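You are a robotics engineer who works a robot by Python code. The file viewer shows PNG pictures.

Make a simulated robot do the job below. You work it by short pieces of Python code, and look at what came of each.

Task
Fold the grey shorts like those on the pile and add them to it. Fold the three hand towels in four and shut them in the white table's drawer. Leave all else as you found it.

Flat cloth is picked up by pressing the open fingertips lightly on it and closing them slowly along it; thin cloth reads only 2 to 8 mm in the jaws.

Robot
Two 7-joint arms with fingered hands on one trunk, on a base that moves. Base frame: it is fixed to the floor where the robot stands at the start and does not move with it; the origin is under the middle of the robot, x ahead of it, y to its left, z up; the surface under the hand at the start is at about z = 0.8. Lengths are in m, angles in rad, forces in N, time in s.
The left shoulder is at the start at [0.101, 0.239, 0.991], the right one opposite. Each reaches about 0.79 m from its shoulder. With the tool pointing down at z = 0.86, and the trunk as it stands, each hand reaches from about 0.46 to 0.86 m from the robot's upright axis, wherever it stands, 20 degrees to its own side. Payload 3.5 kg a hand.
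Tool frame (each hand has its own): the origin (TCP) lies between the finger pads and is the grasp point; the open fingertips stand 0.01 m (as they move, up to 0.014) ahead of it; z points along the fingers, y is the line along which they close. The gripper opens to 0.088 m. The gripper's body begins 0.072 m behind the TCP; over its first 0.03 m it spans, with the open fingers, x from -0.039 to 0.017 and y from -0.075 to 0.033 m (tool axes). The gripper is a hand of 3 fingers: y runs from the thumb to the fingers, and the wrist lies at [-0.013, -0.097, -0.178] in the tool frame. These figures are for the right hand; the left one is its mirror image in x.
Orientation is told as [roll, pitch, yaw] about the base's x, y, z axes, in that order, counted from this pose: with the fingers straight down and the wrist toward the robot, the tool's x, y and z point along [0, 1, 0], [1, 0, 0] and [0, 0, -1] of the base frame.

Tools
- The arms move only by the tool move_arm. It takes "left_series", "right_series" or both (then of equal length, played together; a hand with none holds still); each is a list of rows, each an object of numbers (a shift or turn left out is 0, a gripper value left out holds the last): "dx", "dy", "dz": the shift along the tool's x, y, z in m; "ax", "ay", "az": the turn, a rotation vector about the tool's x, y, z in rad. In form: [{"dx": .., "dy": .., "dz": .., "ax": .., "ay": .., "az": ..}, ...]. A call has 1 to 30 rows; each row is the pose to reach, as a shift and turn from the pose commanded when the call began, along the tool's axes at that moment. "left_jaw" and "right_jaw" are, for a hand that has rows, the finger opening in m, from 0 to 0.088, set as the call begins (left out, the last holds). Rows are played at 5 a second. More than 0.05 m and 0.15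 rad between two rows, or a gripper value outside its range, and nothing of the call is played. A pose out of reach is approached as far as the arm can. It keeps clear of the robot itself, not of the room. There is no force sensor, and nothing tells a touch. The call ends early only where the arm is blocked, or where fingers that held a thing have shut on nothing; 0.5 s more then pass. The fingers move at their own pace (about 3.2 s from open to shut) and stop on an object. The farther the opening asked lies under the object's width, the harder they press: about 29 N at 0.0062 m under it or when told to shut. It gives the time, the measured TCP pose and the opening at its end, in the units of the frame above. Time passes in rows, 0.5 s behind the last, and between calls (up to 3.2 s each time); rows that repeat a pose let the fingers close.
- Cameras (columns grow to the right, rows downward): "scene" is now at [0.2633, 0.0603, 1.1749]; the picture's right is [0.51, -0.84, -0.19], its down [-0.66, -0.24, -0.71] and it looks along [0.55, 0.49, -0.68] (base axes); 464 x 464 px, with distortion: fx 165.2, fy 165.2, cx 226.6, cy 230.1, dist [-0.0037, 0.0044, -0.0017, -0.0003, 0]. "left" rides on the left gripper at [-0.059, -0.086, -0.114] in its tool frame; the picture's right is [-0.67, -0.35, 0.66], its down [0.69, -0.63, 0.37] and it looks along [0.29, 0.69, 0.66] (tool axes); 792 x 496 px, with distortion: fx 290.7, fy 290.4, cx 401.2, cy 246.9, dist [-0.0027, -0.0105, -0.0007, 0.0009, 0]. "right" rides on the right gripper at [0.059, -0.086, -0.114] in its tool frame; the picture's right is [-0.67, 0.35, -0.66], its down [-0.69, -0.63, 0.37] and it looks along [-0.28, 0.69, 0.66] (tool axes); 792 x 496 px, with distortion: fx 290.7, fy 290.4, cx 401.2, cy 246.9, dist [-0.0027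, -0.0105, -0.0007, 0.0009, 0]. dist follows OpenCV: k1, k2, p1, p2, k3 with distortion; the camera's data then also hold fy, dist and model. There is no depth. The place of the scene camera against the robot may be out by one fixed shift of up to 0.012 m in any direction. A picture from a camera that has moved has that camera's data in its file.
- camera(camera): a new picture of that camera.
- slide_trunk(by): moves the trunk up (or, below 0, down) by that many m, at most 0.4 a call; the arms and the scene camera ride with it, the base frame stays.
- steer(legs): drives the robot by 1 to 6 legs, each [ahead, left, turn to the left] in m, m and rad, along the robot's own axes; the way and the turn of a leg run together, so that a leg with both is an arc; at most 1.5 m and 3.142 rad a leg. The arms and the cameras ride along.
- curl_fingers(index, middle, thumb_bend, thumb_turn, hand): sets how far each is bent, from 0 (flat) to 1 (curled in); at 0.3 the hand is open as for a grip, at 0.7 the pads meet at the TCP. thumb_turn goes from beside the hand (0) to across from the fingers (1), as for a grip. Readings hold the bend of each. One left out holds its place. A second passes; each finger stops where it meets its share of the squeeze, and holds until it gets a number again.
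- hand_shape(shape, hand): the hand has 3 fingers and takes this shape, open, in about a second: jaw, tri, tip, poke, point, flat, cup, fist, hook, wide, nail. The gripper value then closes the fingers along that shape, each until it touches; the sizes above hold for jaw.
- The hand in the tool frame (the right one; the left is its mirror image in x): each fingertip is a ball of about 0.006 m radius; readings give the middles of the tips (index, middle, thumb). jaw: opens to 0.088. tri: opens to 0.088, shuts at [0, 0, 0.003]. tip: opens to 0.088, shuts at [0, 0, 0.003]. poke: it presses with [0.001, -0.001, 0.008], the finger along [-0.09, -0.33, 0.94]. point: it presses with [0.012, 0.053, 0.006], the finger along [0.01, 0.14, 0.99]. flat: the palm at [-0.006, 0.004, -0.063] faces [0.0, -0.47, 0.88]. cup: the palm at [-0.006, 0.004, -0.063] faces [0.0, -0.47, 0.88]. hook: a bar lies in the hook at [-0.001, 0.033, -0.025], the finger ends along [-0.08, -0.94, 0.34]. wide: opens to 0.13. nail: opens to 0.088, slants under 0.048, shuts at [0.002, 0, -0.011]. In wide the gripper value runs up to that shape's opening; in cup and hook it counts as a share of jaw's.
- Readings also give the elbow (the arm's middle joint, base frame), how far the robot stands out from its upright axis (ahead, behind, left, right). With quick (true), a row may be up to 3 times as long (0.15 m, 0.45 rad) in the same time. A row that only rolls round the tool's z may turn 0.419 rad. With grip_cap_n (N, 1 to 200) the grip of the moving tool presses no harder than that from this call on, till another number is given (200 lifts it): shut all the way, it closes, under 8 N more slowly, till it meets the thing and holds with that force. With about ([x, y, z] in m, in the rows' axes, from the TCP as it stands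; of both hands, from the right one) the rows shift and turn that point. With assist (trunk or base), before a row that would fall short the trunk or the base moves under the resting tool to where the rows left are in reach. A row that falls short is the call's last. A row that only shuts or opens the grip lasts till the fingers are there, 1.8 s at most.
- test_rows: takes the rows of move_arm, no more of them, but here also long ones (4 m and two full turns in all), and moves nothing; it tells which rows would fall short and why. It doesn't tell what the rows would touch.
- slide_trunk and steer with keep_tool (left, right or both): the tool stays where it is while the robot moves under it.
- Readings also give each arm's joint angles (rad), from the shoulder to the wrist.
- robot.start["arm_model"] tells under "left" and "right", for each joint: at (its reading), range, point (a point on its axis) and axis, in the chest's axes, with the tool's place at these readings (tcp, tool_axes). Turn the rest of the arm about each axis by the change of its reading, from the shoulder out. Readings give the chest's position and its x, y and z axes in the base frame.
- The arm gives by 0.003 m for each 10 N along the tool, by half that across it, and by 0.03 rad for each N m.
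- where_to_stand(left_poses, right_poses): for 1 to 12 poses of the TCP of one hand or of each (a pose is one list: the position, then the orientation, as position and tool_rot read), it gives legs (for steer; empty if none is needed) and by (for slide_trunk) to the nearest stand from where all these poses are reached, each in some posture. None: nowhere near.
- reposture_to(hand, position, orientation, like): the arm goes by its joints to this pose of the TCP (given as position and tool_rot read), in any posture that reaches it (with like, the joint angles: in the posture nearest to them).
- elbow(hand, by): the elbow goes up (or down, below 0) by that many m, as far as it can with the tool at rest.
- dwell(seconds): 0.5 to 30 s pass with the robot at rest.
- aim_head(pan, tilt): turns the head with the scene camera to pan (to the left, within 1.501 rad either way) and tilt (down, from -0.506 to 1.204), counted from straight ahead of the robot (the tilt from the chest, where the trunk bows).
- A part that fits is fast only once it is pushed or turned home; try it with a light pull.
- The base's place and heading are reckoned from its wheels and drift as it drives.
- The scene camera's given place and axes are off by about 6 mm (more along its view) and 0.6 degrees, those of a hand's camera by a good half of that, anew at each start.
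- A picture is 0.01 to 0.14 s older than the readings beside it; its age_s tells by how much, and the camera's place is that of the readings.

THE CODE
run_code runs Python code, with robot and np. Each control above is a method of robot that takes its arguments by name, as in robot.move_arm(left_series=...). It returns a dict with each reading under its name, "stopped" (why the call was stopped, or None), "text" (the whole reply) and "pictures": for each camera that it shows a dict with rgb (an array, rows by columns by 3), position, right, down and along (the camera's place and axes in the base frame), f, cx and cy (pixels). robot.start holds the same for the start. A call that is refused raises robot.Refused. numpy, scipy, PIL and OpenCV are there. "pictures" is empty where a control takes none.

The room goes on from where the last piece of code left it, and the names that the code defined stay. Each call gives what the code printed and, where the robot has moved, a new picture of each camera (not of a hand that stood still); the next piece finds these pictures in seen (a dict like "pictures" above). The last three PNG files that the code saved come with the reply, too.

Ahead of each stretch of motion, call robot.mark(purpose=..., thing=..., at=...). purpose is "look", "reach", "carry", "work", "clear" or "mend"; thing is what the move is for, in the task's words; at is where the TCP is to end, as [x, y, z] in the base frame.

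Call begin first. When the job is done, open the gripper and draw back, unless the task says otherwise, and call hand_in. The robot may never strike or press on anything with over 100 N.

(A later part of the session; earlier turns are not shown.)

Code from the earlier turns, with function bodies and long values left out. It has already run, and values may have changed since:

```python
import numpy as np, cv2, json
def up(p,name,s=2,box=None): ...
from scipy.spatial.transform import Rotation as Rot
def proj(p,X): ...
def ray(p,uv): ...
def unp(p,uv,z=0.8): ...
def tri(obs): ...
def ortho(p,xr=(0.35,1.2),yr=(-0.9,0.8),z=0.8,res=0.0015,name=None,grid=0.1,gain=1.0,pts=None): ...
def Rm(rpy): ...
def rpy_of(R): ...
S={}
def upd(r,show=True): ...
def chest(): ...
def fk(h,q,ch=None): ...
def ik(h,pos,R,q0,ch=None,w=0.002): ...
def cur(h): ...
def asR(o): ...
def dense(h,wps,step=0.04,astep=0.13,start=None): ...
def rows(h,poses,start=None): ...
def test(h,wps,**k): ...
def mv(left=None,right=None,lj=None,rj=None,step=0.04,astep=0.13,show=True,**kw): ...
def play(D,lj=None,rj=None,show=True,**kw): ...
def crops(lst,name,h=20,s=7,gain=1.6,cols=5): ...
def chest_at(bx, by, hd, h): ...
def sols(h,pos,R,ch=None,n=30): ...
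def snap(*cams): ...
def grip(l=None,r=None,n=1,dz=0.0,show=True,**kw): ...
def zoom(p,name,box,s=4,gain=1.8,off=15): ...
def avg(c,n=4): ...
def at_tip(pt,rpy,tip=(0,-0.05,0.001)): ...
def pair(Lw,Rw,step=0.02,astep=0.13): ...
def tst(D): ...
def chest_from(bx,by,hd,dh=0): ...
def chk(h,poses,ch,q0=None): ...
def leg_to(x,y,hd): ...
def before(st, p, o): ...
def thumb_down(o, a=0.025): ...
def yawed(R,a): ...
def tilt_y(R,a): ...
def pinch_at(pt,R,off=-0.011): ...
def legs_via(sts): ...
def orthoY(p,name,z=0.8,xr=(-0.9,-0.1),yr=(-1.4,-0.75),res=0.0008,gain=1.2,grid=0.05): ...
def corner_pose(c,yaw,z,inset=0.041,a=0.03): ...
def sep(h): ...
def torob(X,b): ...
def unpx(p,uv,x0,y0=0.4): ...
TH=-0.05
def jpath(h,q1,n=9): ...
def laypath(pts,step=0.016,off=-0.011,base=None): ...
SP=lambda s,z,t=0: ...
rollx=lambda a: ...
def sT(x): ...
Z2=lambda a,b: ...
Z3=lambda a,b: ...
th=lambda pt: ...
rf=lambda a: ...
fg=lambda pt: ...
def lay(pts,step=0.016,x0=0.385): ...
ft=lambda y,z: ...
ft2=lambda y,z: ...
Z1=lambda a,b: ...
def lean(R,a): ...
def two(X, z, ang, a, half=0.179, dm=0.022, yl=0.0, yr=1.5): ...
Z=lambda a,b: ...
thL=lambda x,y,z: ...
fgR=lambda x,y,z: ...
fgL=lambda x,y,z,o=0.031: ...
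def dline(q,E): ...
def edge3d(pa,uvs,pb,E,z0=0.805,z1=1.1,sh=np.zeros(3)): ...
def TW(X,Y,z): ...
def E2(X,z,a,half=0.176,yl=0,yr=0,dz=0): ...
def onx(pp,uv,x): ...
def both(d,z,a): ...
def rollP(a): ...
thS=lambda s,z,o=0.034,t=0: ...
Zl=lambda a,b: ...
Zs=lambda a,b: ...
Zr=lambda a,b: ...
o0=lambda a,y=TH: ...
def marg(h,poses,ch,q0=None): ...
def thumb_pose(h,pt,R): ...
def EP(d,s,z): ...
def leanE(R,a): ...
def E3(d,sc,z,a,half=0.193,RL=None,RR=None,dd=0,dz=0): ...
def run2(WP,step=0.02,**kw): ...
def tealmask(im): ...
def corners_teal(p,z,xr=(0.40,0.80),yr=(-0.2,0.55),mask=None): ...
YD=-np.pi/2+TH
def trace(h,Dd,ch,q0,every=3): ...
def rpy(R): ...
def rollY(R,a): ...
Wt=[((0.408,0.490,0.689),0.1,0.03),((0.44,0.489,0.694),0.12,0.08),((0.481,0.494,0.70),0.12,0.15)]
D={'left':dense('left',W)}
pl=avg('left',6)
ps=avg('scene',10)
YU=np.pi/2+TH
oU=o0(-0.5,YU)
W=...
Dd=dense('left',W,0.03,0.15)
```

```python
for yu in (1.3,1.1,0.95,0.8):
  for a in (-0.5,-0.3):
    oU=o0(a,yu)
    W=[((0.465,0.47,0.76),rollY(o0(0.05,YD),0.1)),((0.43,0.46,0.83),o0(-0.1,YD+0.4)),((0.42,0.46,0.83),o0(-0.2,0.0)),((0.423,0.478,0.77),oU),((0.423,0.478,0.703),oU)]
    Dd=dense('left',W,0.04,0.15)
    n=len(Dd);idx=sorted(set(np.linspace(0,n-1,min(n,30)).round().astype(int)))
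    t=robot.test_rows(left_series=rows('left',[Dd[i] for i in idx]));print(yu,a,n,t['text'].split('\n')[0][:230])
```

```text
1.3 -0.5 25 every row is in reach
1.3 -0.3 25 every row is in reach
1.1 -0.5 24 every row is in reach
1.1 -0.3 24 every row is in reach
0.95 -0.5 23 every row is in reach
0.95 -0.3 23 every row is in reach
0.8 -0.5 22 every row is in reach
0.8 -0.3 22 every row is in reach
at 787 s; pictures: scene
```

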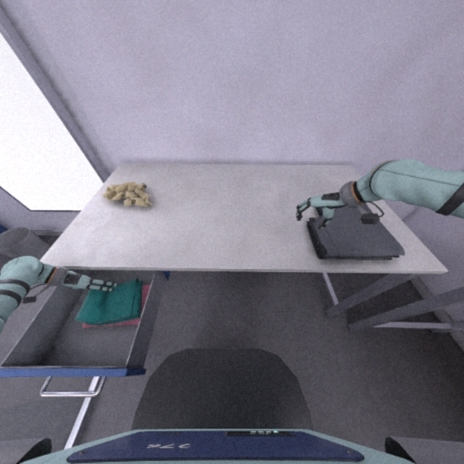

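```python
robot.mark(purpose='mend',thing='teal hand towel',at=[0.413,0.483,0.703])
oU=o0(-0.38,1.3)
W=[((0.465,0.47,0.76),rollY(o0(0.05,YD),0.1),0.02),((0.43,0.46,0.83),o0(-0.1,YD+0.4)),((0.42,0.46,0.83),o0(-0.2,0.0)),((0.415,0.478,0.77),oU),((0.413,0.482,0.738),oU,0.015)]
D={'left':dense('left',W,0.04,0.14)}
if tst(D): play(D,lj=0.05)
print(S['left_fingertips'])
pl=avg('left',4);ps=avg('scene',6)
zoom(pl,'a.png',(250,100,792,496),1.9,1.9,0)
```

```text
t 792.9 stopped None
  left [0.4132, 0.482, 0.7379] [0.0, 0.384, 1.297] gap 0.0501 q [-0.07, 1.316, -0.309, 1.737, 1.302, -1.353, 2.066] elb [0.14, 0.503, 1.071]
  right [0.5639, -0.298, 0.9794] [0.002, -0.002, 0.915] gap 0.0483 q [1.276, 1.489, -1.204, 1.878, 2.114, -0.918, -0.122] elb [0.271, -0.533, 1.203]
  base [0.0749, -0.0251, -0.028] trunk [-0.239, 0.216] chest [0.0859, -0.0249, 1.1621] [0.9917, -0.0246, -0.1262] out [0.54, 0.26, 0.6, 0.57]
[[-0.0053, 0.0296, 0.0045], [0.009, 0.0308, 0.0034], [-0.0003, -0.0328, 0.0031]]
at 793 s; pictures: scene, left, a.png
```

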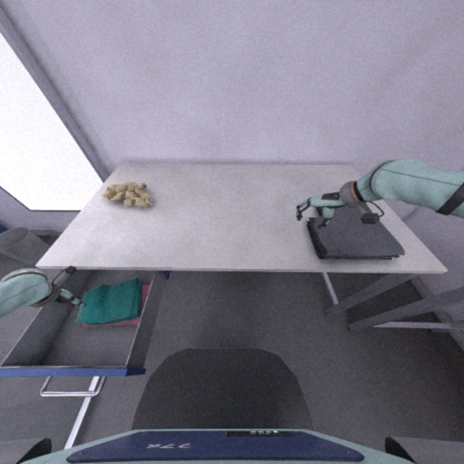

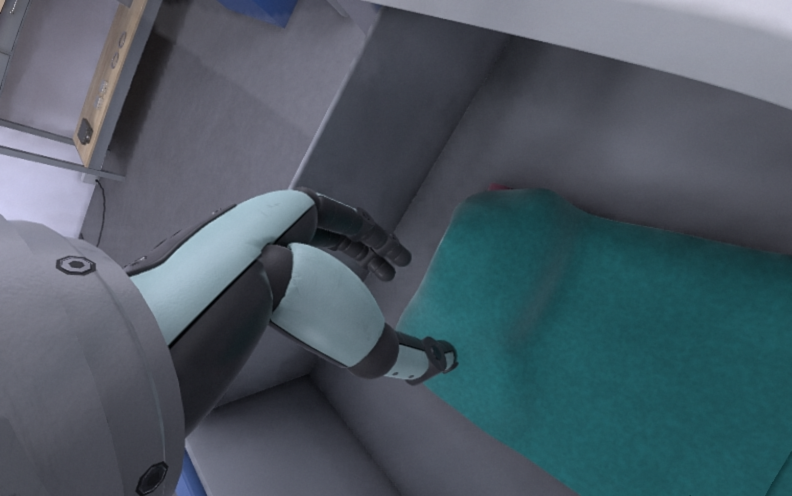

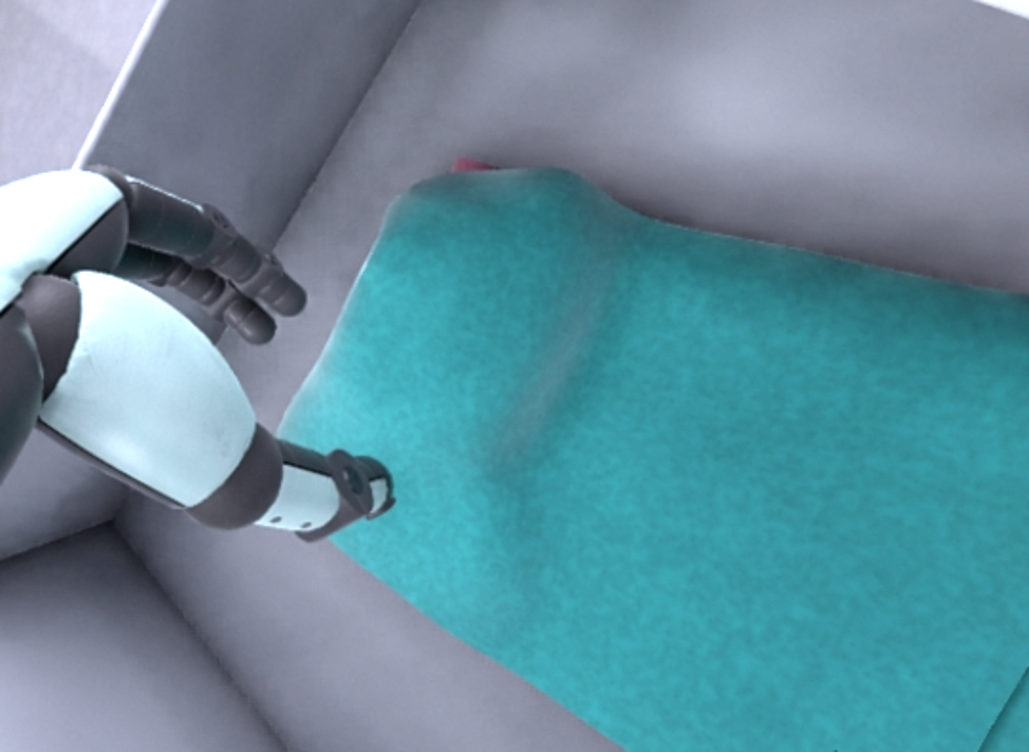

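```python
print(pl['position'])
for uv in [(455,210),(440,245),(425,280),(410,305),(398,325)]:
    print(uv,[unp(pl,uv,z)[0].round(3) for z in (0.69,0.70,0.712,0.725)])
p,R=cur('left');print([(p+R@np.array(t)).round(3) for t in S['left_fingertips']])
print('wall',[unp(pl,uv,0.768)[0].round(3) for uv in [(383,10),(340,100),(295,185)]])
zoom(ps,'b.png',(30,250,180,370),6.5,1.5,0)
```

```text
[0.4598 0.4322 0.8761]
(455, 210) [array([0.466, 0.508, 0.69 ]), array([0.466, 0.504, 0.7  ]), array([0.465, 0.499, 0.712]), array([0.465, 0.494, 0.725])]
(440, 245) [array([0.441, 0.505, 0.69 ]), array([0.442, 0.501, 0.7  ]), array([0.443, 0.496, 0.712]), array([0.444, 0.491, 0.725])]
(425, 280) [array([0.415, 0.501, 0.69 ]), array([0.417, 0.497, 0.7  ]), array([0.42 , 0.493, 0.712]), array([0.423, 0.488, 0.725])]
(410, 305) [array([0.394, 0.501, 0.69 ]), array([0.397, 0.497, 0.7  ]), array([0.401, 0.492, 0.712]), array([0.406, 0.488, 0.725])]
(398, 325) [array([0.376, 0.5  , 0.69 ]), array([0.381, 0.497, 0.7  ]), array([0.386, 0.492, 0.712]), array([0.392, 0.488, 0.725])]
[array([0.425, 0.505, 0.723]), array([0.412, 0.511, 0.723]), array([0.405, 0.452, 0.747])]
wall [array([0.531, 0.564, 0.768]), array([0.484, 0.563, 0.768]), array([0.433, 0.565, 0.768])]
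at 793 s; pictures: b.png
```

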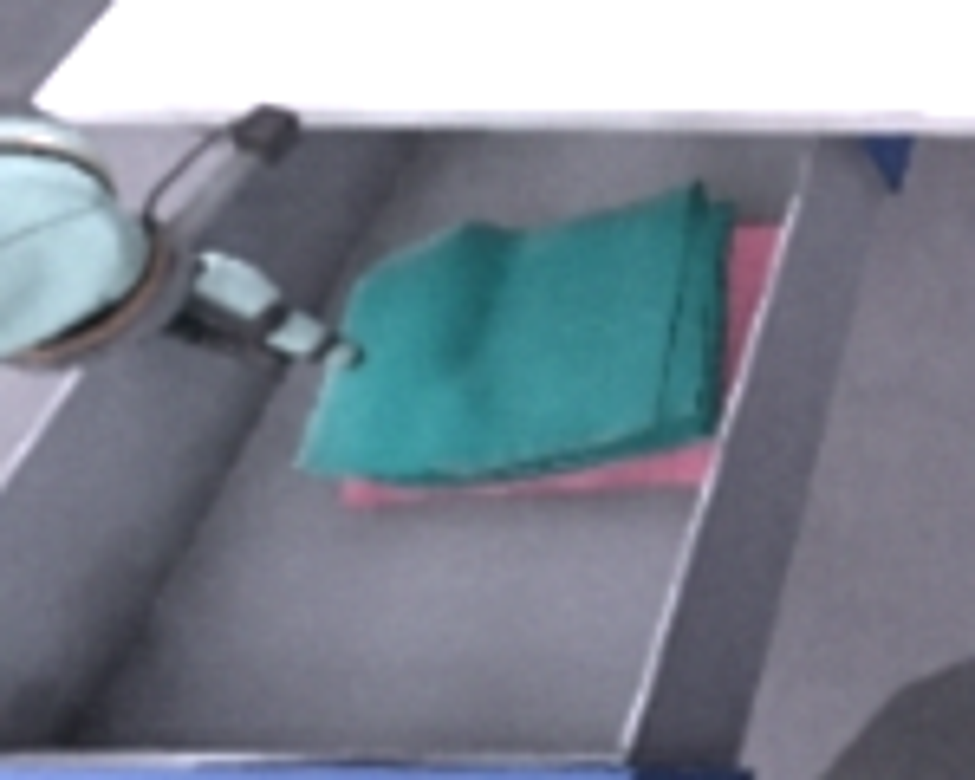

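```python
D={'left':dense('left',[((0.414,0.487,0.722),oU,0.008),((0.414,0.486,0.702),oU,0.006),((0.413,0.479,0.702),oU,0.004)])}
play(D,show=False)
D={'left':dense('left',[((0.413,0.478,0.712),oU,0.001)])}
play(D,lj=0.0,grip_cap_n=12)
print(sep('left'),S['left_fingertips'])
pl=avg('left',4);ps=avg('scene',6)
zoom(pl,'a.png',(250,100,792,496),1.9,1.9,0)
zoom(ps,'b.png',(30,250,180,370),6.5,1.5,0)
```

```text
t 797.5 stopped None
  left [0.4123, 0.4785, 0.7119] [-0.004, 0.382, 1.299] gap 0.0 q [-0.045, 1.244, -0.347, 1.684, 1.232, -1.328, 2.053] elb [0.14, 0.496, 1.05]
  right [0.564, -0.2981, 0.9793] [0.002, -0.002, 0.915] gap 0.0483 q [1.276, 1.489, -1.204, 1.878, 2.114, -0.918, -0.122] elb [0.271, -0.533, 1.203]
  base [0.075, -0.0251, -0.028] trunk [-0.239, 0.216] chest [0.0859, -0.025, 1.1621] [0.9917, -0.0245, -0.1262] out [0.54, 0.26, 0.59, 0.57]
(0.0193, -0.0053) [[-0.0029, 0.0042, 0.0033], [0.0086, 0.0044, 0.0038], [0.001, -0.015, 0.004]]
at 798 s; pictures: scene, left, a.png, b.png
```

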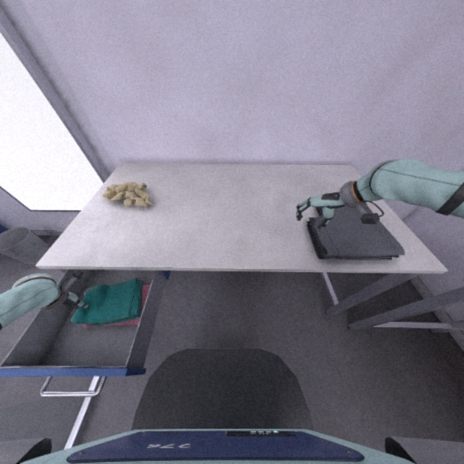

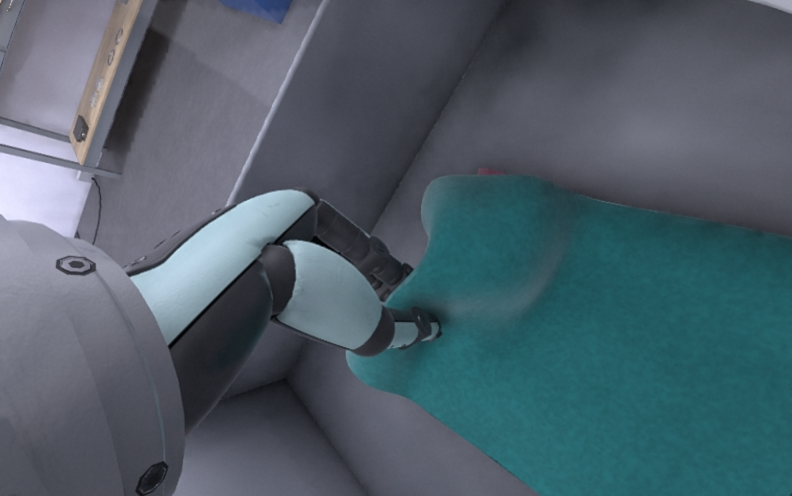

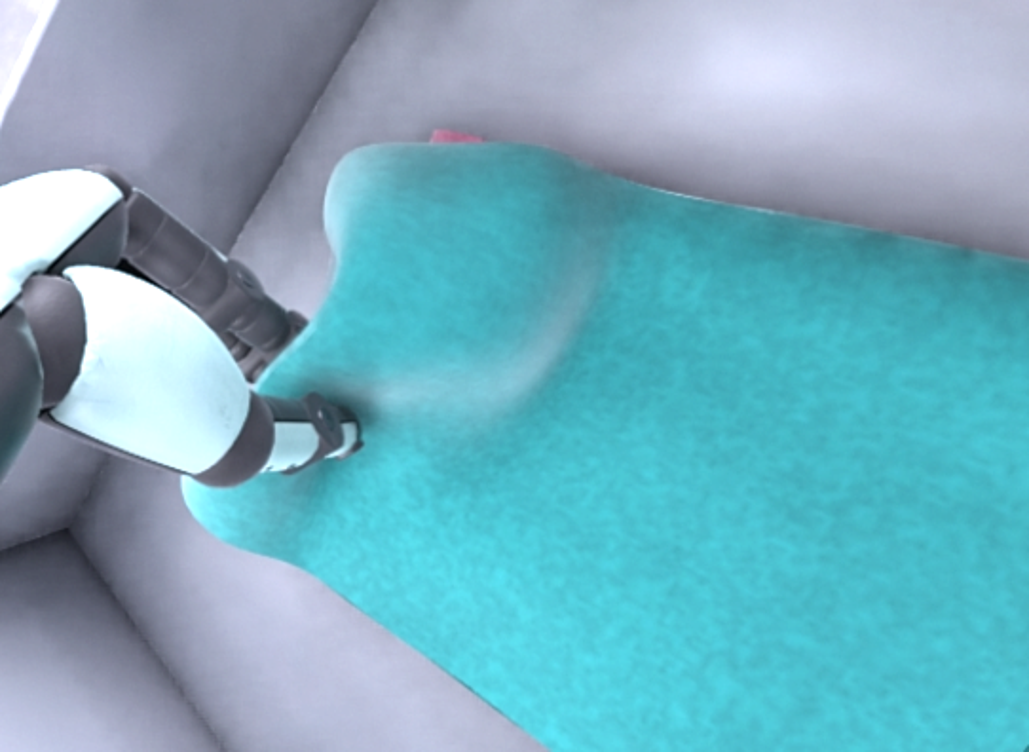

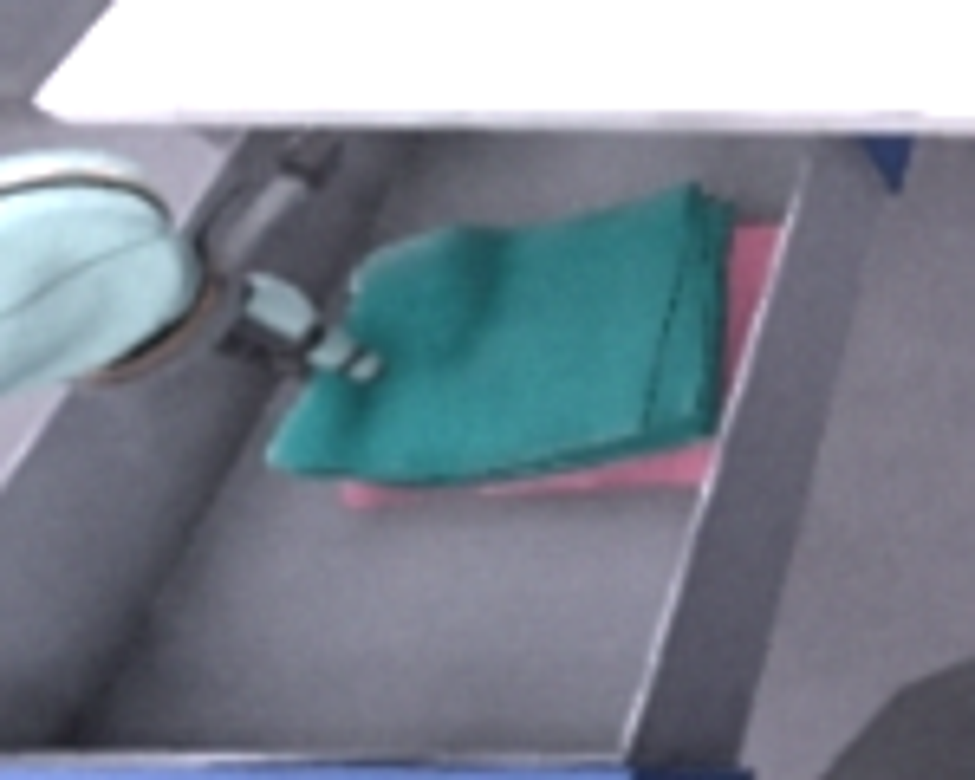

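```python
oU2=o0(-0.5,1.35)
D={'left':dense('left',[((0.42,0.475,0.74),oU),((0.425,0.468,0.765),oU2)],0.01)}
if tst(D): play(D)
print(sep('left'))
pl=avg('left',4);ps=avg('scene',6)
zoom(pl,'a.png',(250,100,792,496),1.9,1.9,0)
zoom(ps,'b.png',(30,250,180,370),6.5,1.5,0)
```

```text
t 799.5 stopped None
  left [0.4253, 0.4672, 0.7654] [-0.002, 0.497, 1.347] gap 0.0 q [-0.03, 1.361, -0.279, 1.731, 1.518, -1.41, 2.058] elb [0.15, 0.507, 1.085]
  right [0.564, -0.298, 0.9793] [0.002, -0.002, 0.915] gap 0.0483 q [1.276, 1.489, -1.204, 1.878, 2.114, -0.918, -0.122] elb [0.271, -0.533, 1.203]
  base [0.0749, -0.0251, -0.028] trunk [-0.239, 0.216] chest [0.086, -0.0249, 1.1621] [0.9917, -0.0245, -0.1263] out [0.54, 0.26, 0.6, 0.57]
(0.0174, -0.0064)
at 800 s; pictures: scene, left, a.png, b.png
```

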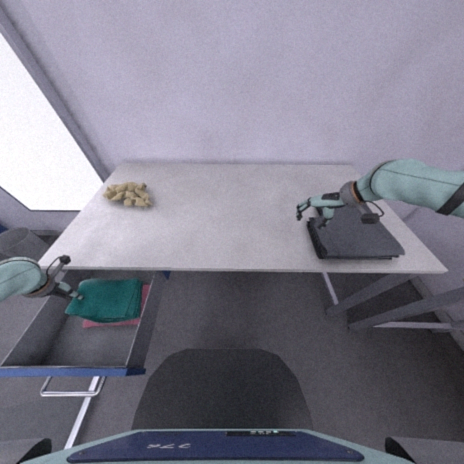

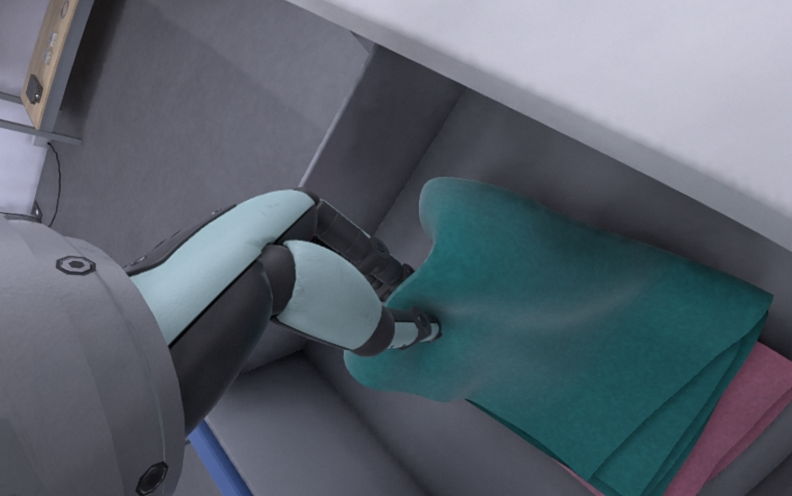

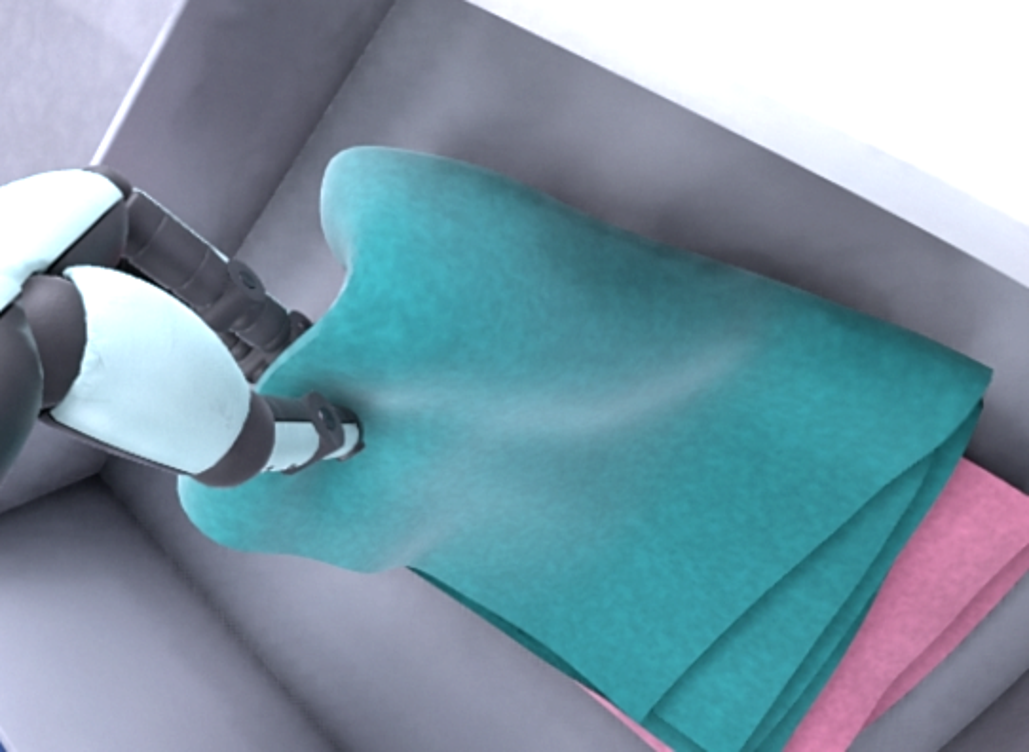

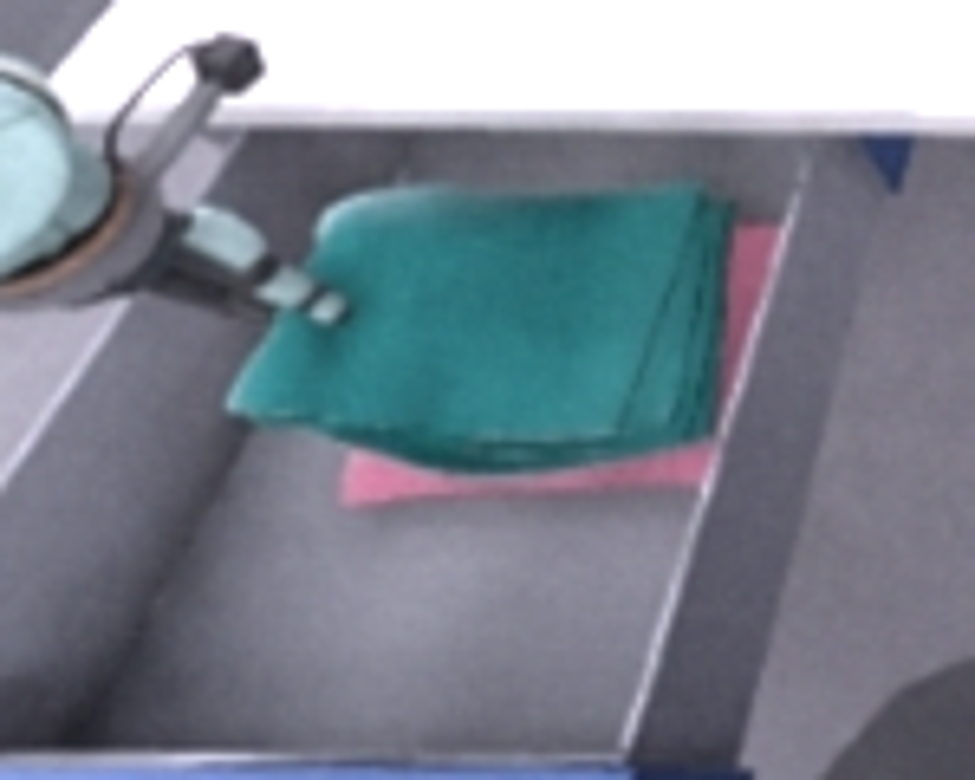

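```python
pl=avg('left',6);ps=avg('scene',10)
zoom(pl,'a.png',(320,140,792,496),2.2,2.0,0)
zoom(ps,'b.png',(55,265,165,335),9,1.7,0)
print(pl['position'],S['left_position'],sep('left'))
sc=lambda a,b:(30+a/6.5,250+b/6.5)
print('far closed',tri([(pl,(428,182)),(ps,sc(335,205))]))
print('near closed',tri([(pl,(346,362)),(ps,sc(228,405))]))
print('far open',tri([(pl,(772,294)),(ps,sc(698,185))]))
print('L1 near',tri([(pl,(589,477)),(ps,sc(617,433))]))
for n,uv in [('L2',sc(672,432)),('L3',sc(685,425)),('L4',sc(712,437))]: print(n,unp(ps,uv,0.68).round(3))
for uv in [(422,200),(432,182),(455,178),(436,240)]: print(uv,[unp(pl,uv,z)[0].round(3) for z in (0.72,0.74,0.76)])
```

```text
[0.478  0.4357 0.9072] [0.4253, 0.4672, 0.7654] (0.0174, -0.0064)
far closed (array([0.4812, 0.4977, 0.7621]), [0.0001, 0.0001])
near closed (array([0.375 , 0.4807, 0.7745]), [0.0029, 0.0029])
far open (array([0.521 , 0.3316, 0.6992]), [0.0045, 0.0045])
L1 near (array([0.378 , 0.3315, 0.6934]), [0.0041, 0.0041])
L2 [[0.378 0.31  0.68 ]]
L3 [[0.381 0.304 0.68 ]]
L4 [[0.374 0.287 0.68 ]]
(422, 200) [array([0.47 , 0.512, 0.72 ]), array([0.471, 0.504, 0.74 ]), array([0.472, 0.496, 0.76 ])]
(432, 182) [array([0.484, 0.513, 0.72 ]), array([0.483, 0.505, 0.74 ]), array([0.482, 0.497, 0.76 ])]
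(455, 178) [array([0.493, 0.501, 0.72 ]), array([0.492, 0.494, 0.74 ]), array([0.49 , 0.487, 0.76 ])]
(436, 240) [array([0.453, 0.489, 0.72 ]), array([0.455, 0.483, 0.74 ]), array([0.458, 0.477, 0.76 ])]
at 800 s; pictures: a.png, b.png
```

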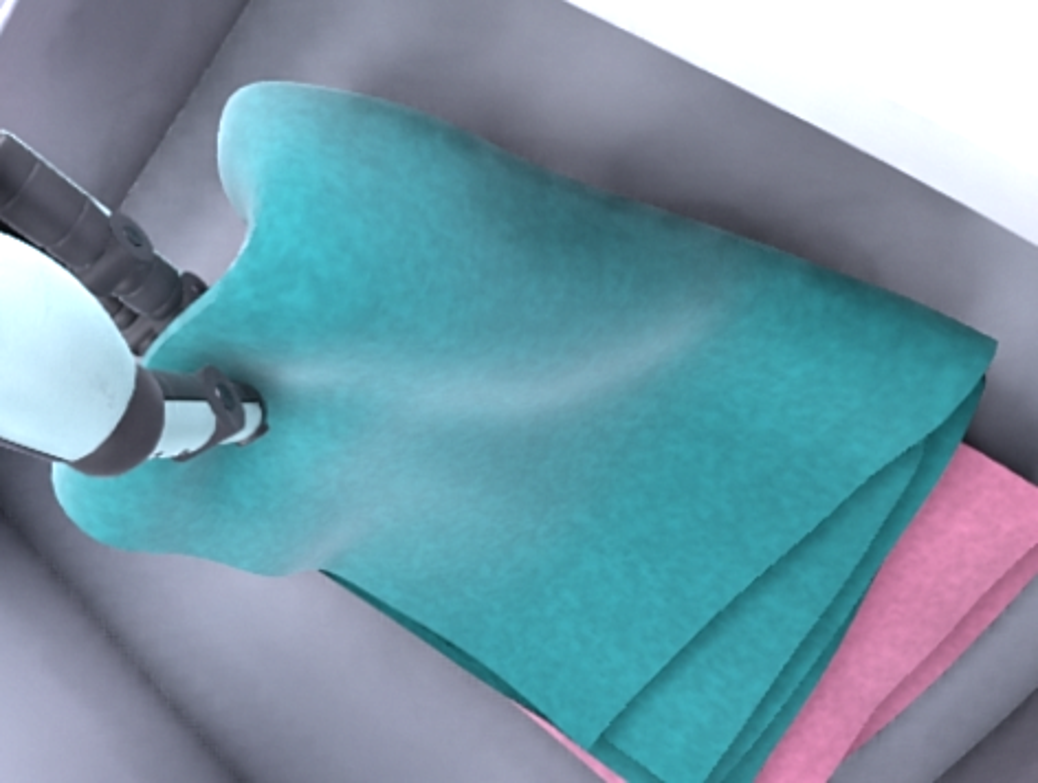

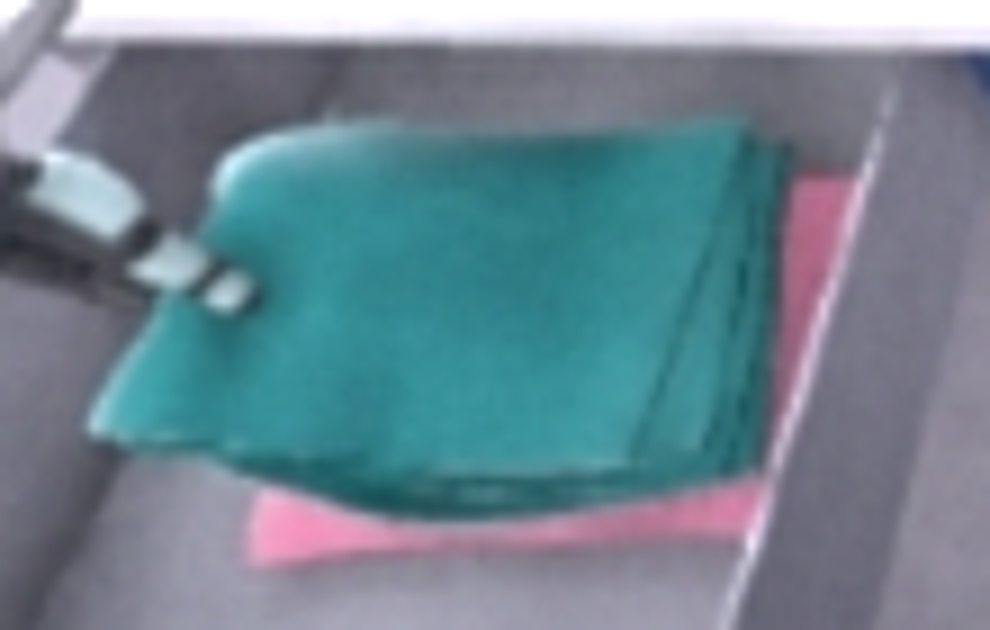

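```python
D={'left':dense('left',[((0.427,0.458,0.735),o0(-0.5,1.4),0.008),((0.418,0.456,0.708),o0(-0.55,1.4),0.007)])}
if tst(D): play(D)
print(sep('left'))
pl=avg('left',4);ps=avg('scene',8)
zoom(pl,'a.png',(320,140,792,496),2.2,2.0,0)
zoom(ps,'b.png',(55,265,165,335),9,1.7,0)
```

```text
t 801.9 stopped None
  left [0.4179, 0.4567, 0.7076] [0.002, 0.55, 1.401] gap 0.0 q [0.009, 1.216, -0.354, 1.606, 1.438, -1.349, 2.023] elb [0.15, 0.492, 1.042]
  right [0.5639, -0.2981, 0.9794] [0.002, -0.002, 0.915] gap 0.0483 q [1.276, 1.489, -1.204, 1.878, 2.114, -0.918, -0.122] elb [0.271, -0.533, 1.203]
  base [0.075, -0.0251, -0.028] trunk [-0.239, 0.216] chest [0.0859, -0.025, 1.1621] [0.9917, -0.0245, -0.1262] out [0.54, 0.26, 0.59, 0.57]
(0.0185, -0.0069)
at 802 s; pictures: scene, left, a.png, b.png
```

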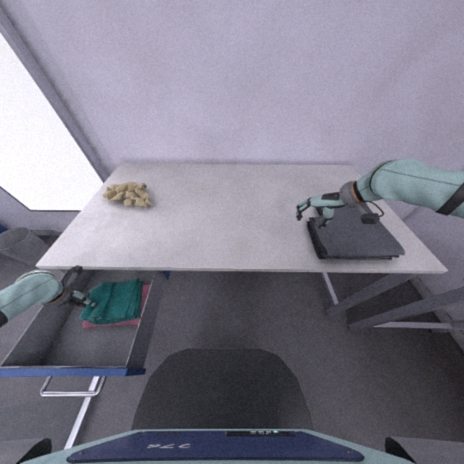

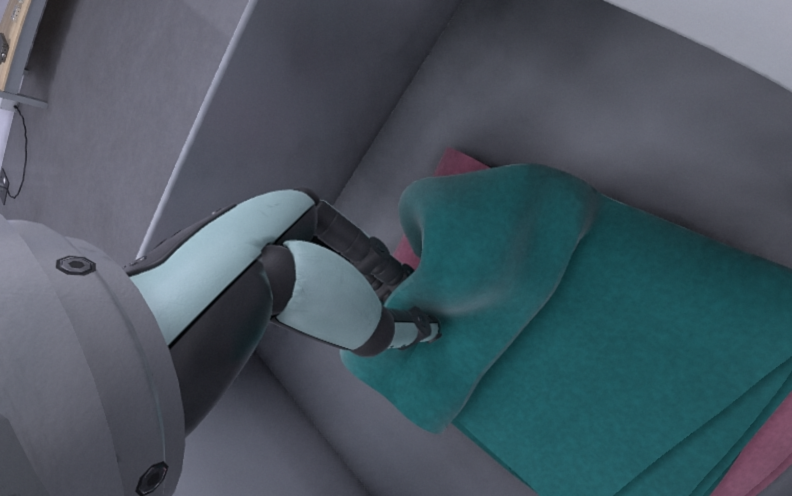

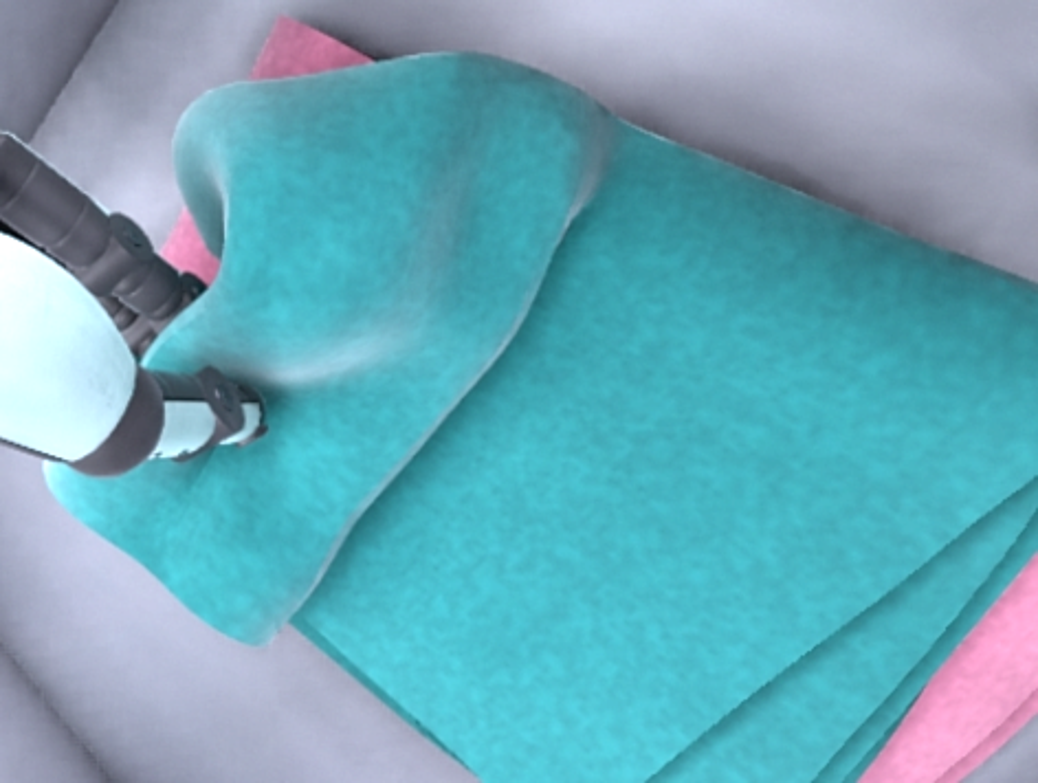

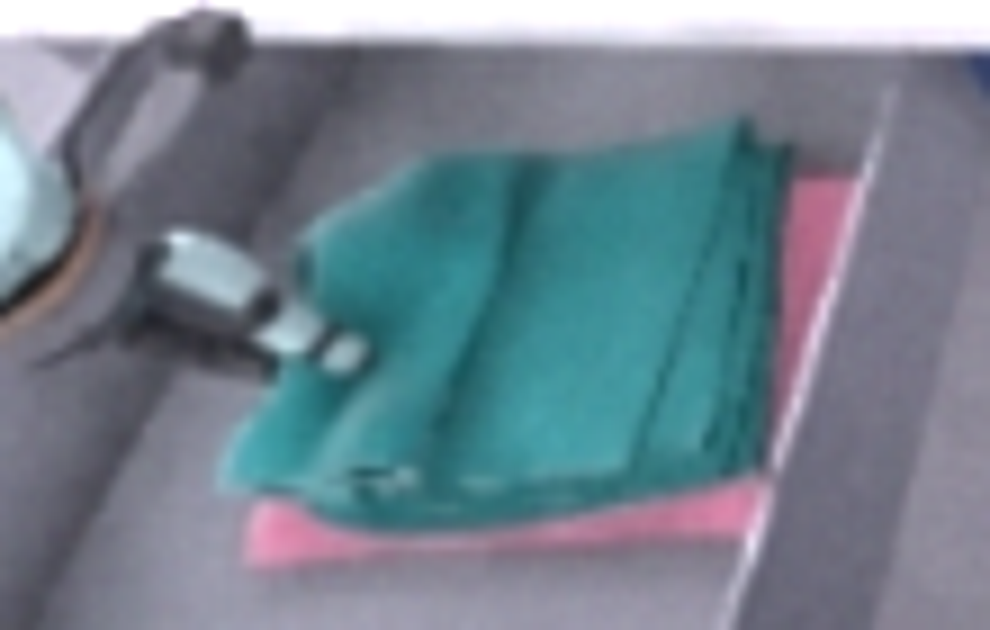

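```python
def farup(R,a): return Rot.from_euler('y',-a).as_matrix()@R
oV=o0(-0.5,1.4)
W=[((0.425,0.466,0.735),farup(oV,0.1)),((0.44,0.462,0.772),farup(oV,0.4)),((0.455,0.462,0.775),farup(oV,0.65))]
D={'left':dense('left',W,0.01,0.08)}
print(farup(oV,0.65).round(2))
if tst(D): play(D)
print(sep('left'))
pl=avg('left',4);ps=avg('scene',8)
zoom(pl,'a.png',(320,100,792,496),2.2,2.0,0)
zoom(ps,'b.png',(45,255,165,335),8,1.7,0)
```

```text
[[-0.78  0.41  0.47]
 [ 0.17  0.86 -0.47]
 [-0.6  -0.29 -0.75]]
t 804.9 stopped None
  left [0.4543, 0.4618, 0.7752] [-0.67, 0.3, 1.129] gap 0.0 q [-0.408, 1.082, 0.054, 1.873, 0.82, -0.742, 2.039] elb [0.054, 0.48, 1.036]
  right [0.5639, -0.2981, 0.9794] [0.002, -0.002, 0.915] gap 0.0483 q [1.276, 1.485, -1.204, 1.874, 2.114, -0.918, -0.124] elb [0.271, -0.532, 1.203]
  base [0.0749, -0.0251, -0.028] trunk [-0.239, 0.216] chest [0.0852, -0.025, 1.1626] [0.9918, -0.0245, -0.1253] out [0.54, 0.26, 0.58, 0.57]
(0.0181, -0.006)
at 805 s; pictures: scene, left, a.png, b.png
```

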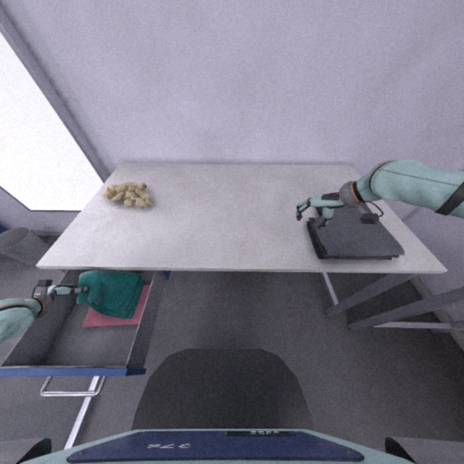

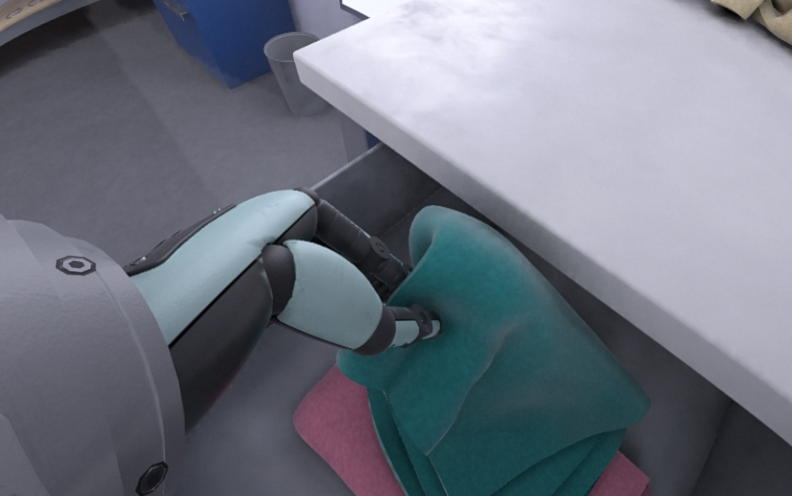

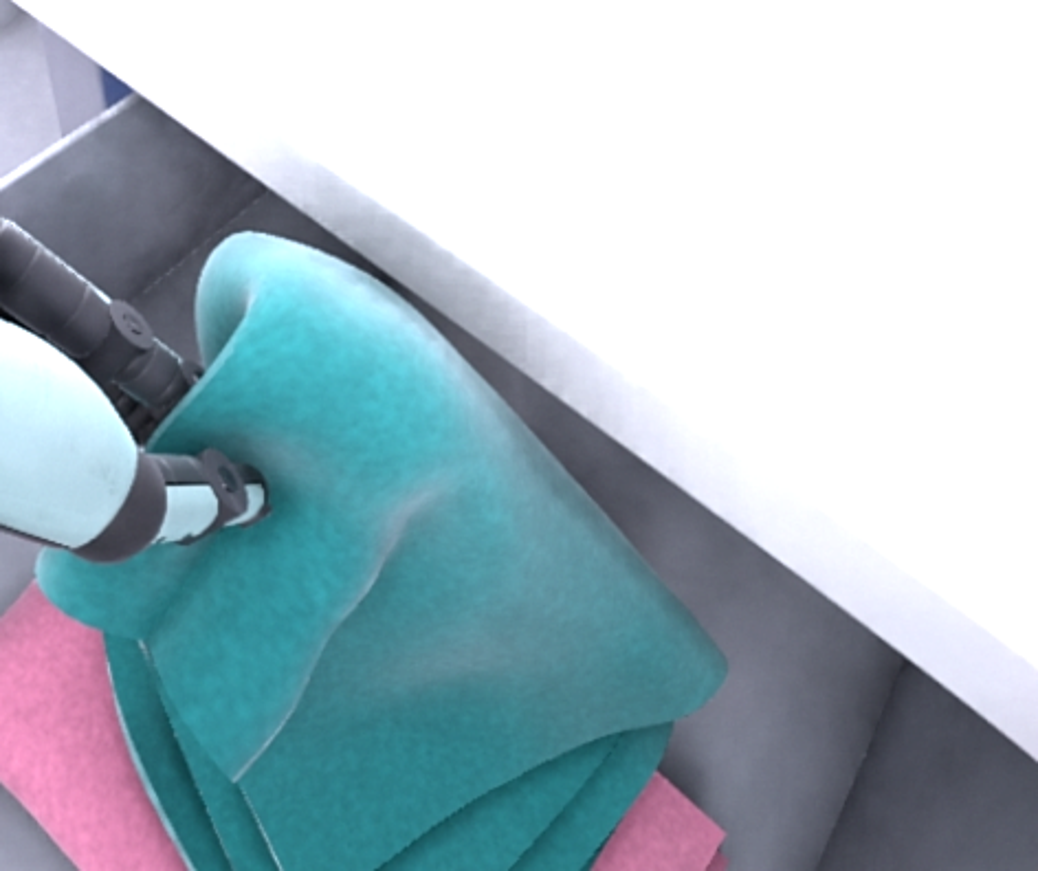

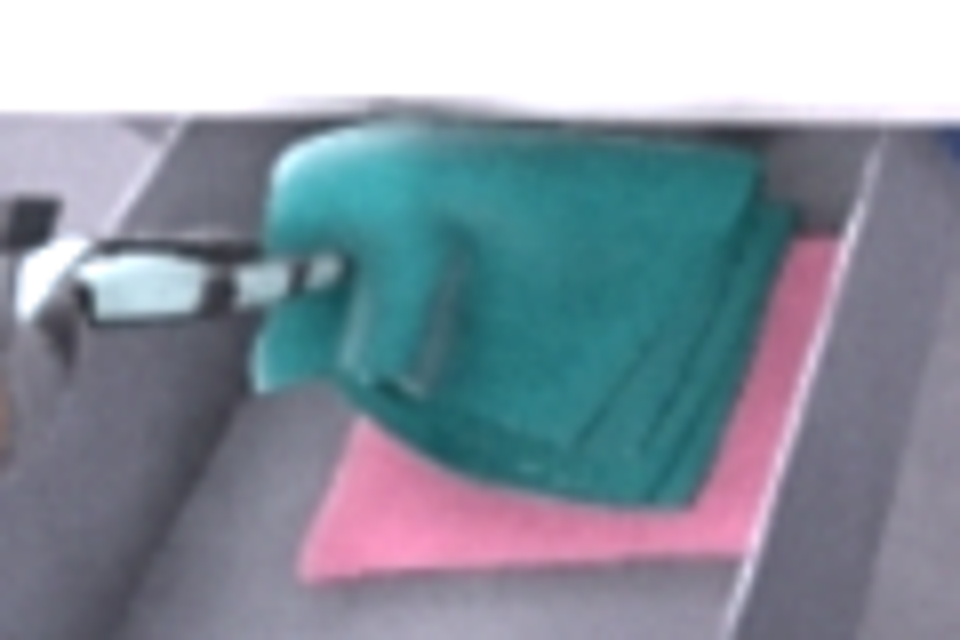

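```python
for yu,a in [(1.45,-0.35),(1.3,-0.35),(1.3,-0.1),(1.45,-0.55)]:
    W=[((0.43,0.45,0.84),farup(o0(-0.45,1.35),0.35)),((0.44,0.44,0.96),o0(-0.4,1.3)),((0.50,0.46,1.02),o0(a,yu)),((0.56,0.47,1.015),o0(a,yu)),((0.558,0.40,0.985),o0(a,yu)),((0.555,0.32,0.945),o0(a,yu)),((0.55,0.25,0.89),o0(a,yu)),((0.548,0.215,0.855),o0(a,yu))]
    Dd=dense('left',W,0.03,0.15)
    n=len(Dd);idx=sorted(set(np.linspace(0,n-1,min(n,30)).round().astype(int)))
    t=robot.test_rows(left_series=rows('left',[Dd[i] for i in idx]));print(yu,a,n,t['text'].split('\n')[0][:230])
    trace('left',Dd,chest(),S['left_joint angles'],0)
```

```text
1.45 -0.35 25 every row is in reach
min marg 0.05 maxerr 0.074
1.3 -0.35 25 every row is in reach
min marg 0.05 maxerr 0.072
1.3 -0.1 25 every row is in reach
min marg 0.05 maxerr 0.090
1.45 -0.55 25 every row is in reach
min marg 0.05 maxerr 0.062
at 805 s; pictures: scene
```

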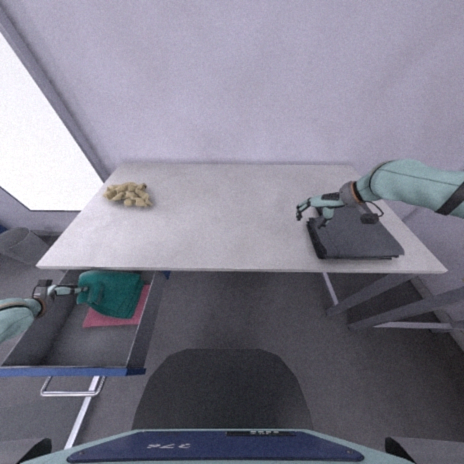

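```python
robot.mark(purpose='mend',thing='teal hand towel',at=[0.548,0.215,0.855])
oH=o0(-0.35,1.4)
W=[((0.43,0.45,0.83),farup(o0(-0.45,1.35),0.35)),((0.43,0.43,0.95),o0(-0.35,1.3)),((0.47,0.45,1.02),o0(-0.25,1.35)),((0.555,0.47,1.02),o0(-0.2,1.4))]
D={'left':dense('left',W,0.018,0.1)}
if tst(D): play(D)
print(sep('left'))
pl=avg('left',4);ps=avg('scene',8)
zoom(pl,'a.png',(320,100,792,496),2.2,1.7,0)
zoom(ps,'b.png',(0,180,180,340),5.5,1.5,0)
```

```text
t 810.0 stopped None
  left [0.5546, 0.4702, 1.0205] [-0.007, 0.201, 1.396] gap 0.0 q [-0.745, 2.316, 0.557, 1.55, 2.121, -1.426, 2.161] elb [0.257, 0.436, 1.312]
  right [0.5642, -0.2983, 0.9791] [0.002, -0.002, 0.915] gap 0.0483 q [1.278, 1.492, -1.203, 1.881, 2.115, -0.918, -0.12] elb [0.27, -0.533, 1.203]
  base [0.075, -0.0251, -0.028] trunk [-0.239, 0.216] chest [0.0871, -0.0253, 1.1612] [0.9915, -0.0245, -0.128] out [0.54, 0.26, 0.56, 0.57]
(0.0187, -0.0056)
at 811 s; pictures: scene, left, a.png, b.png
```

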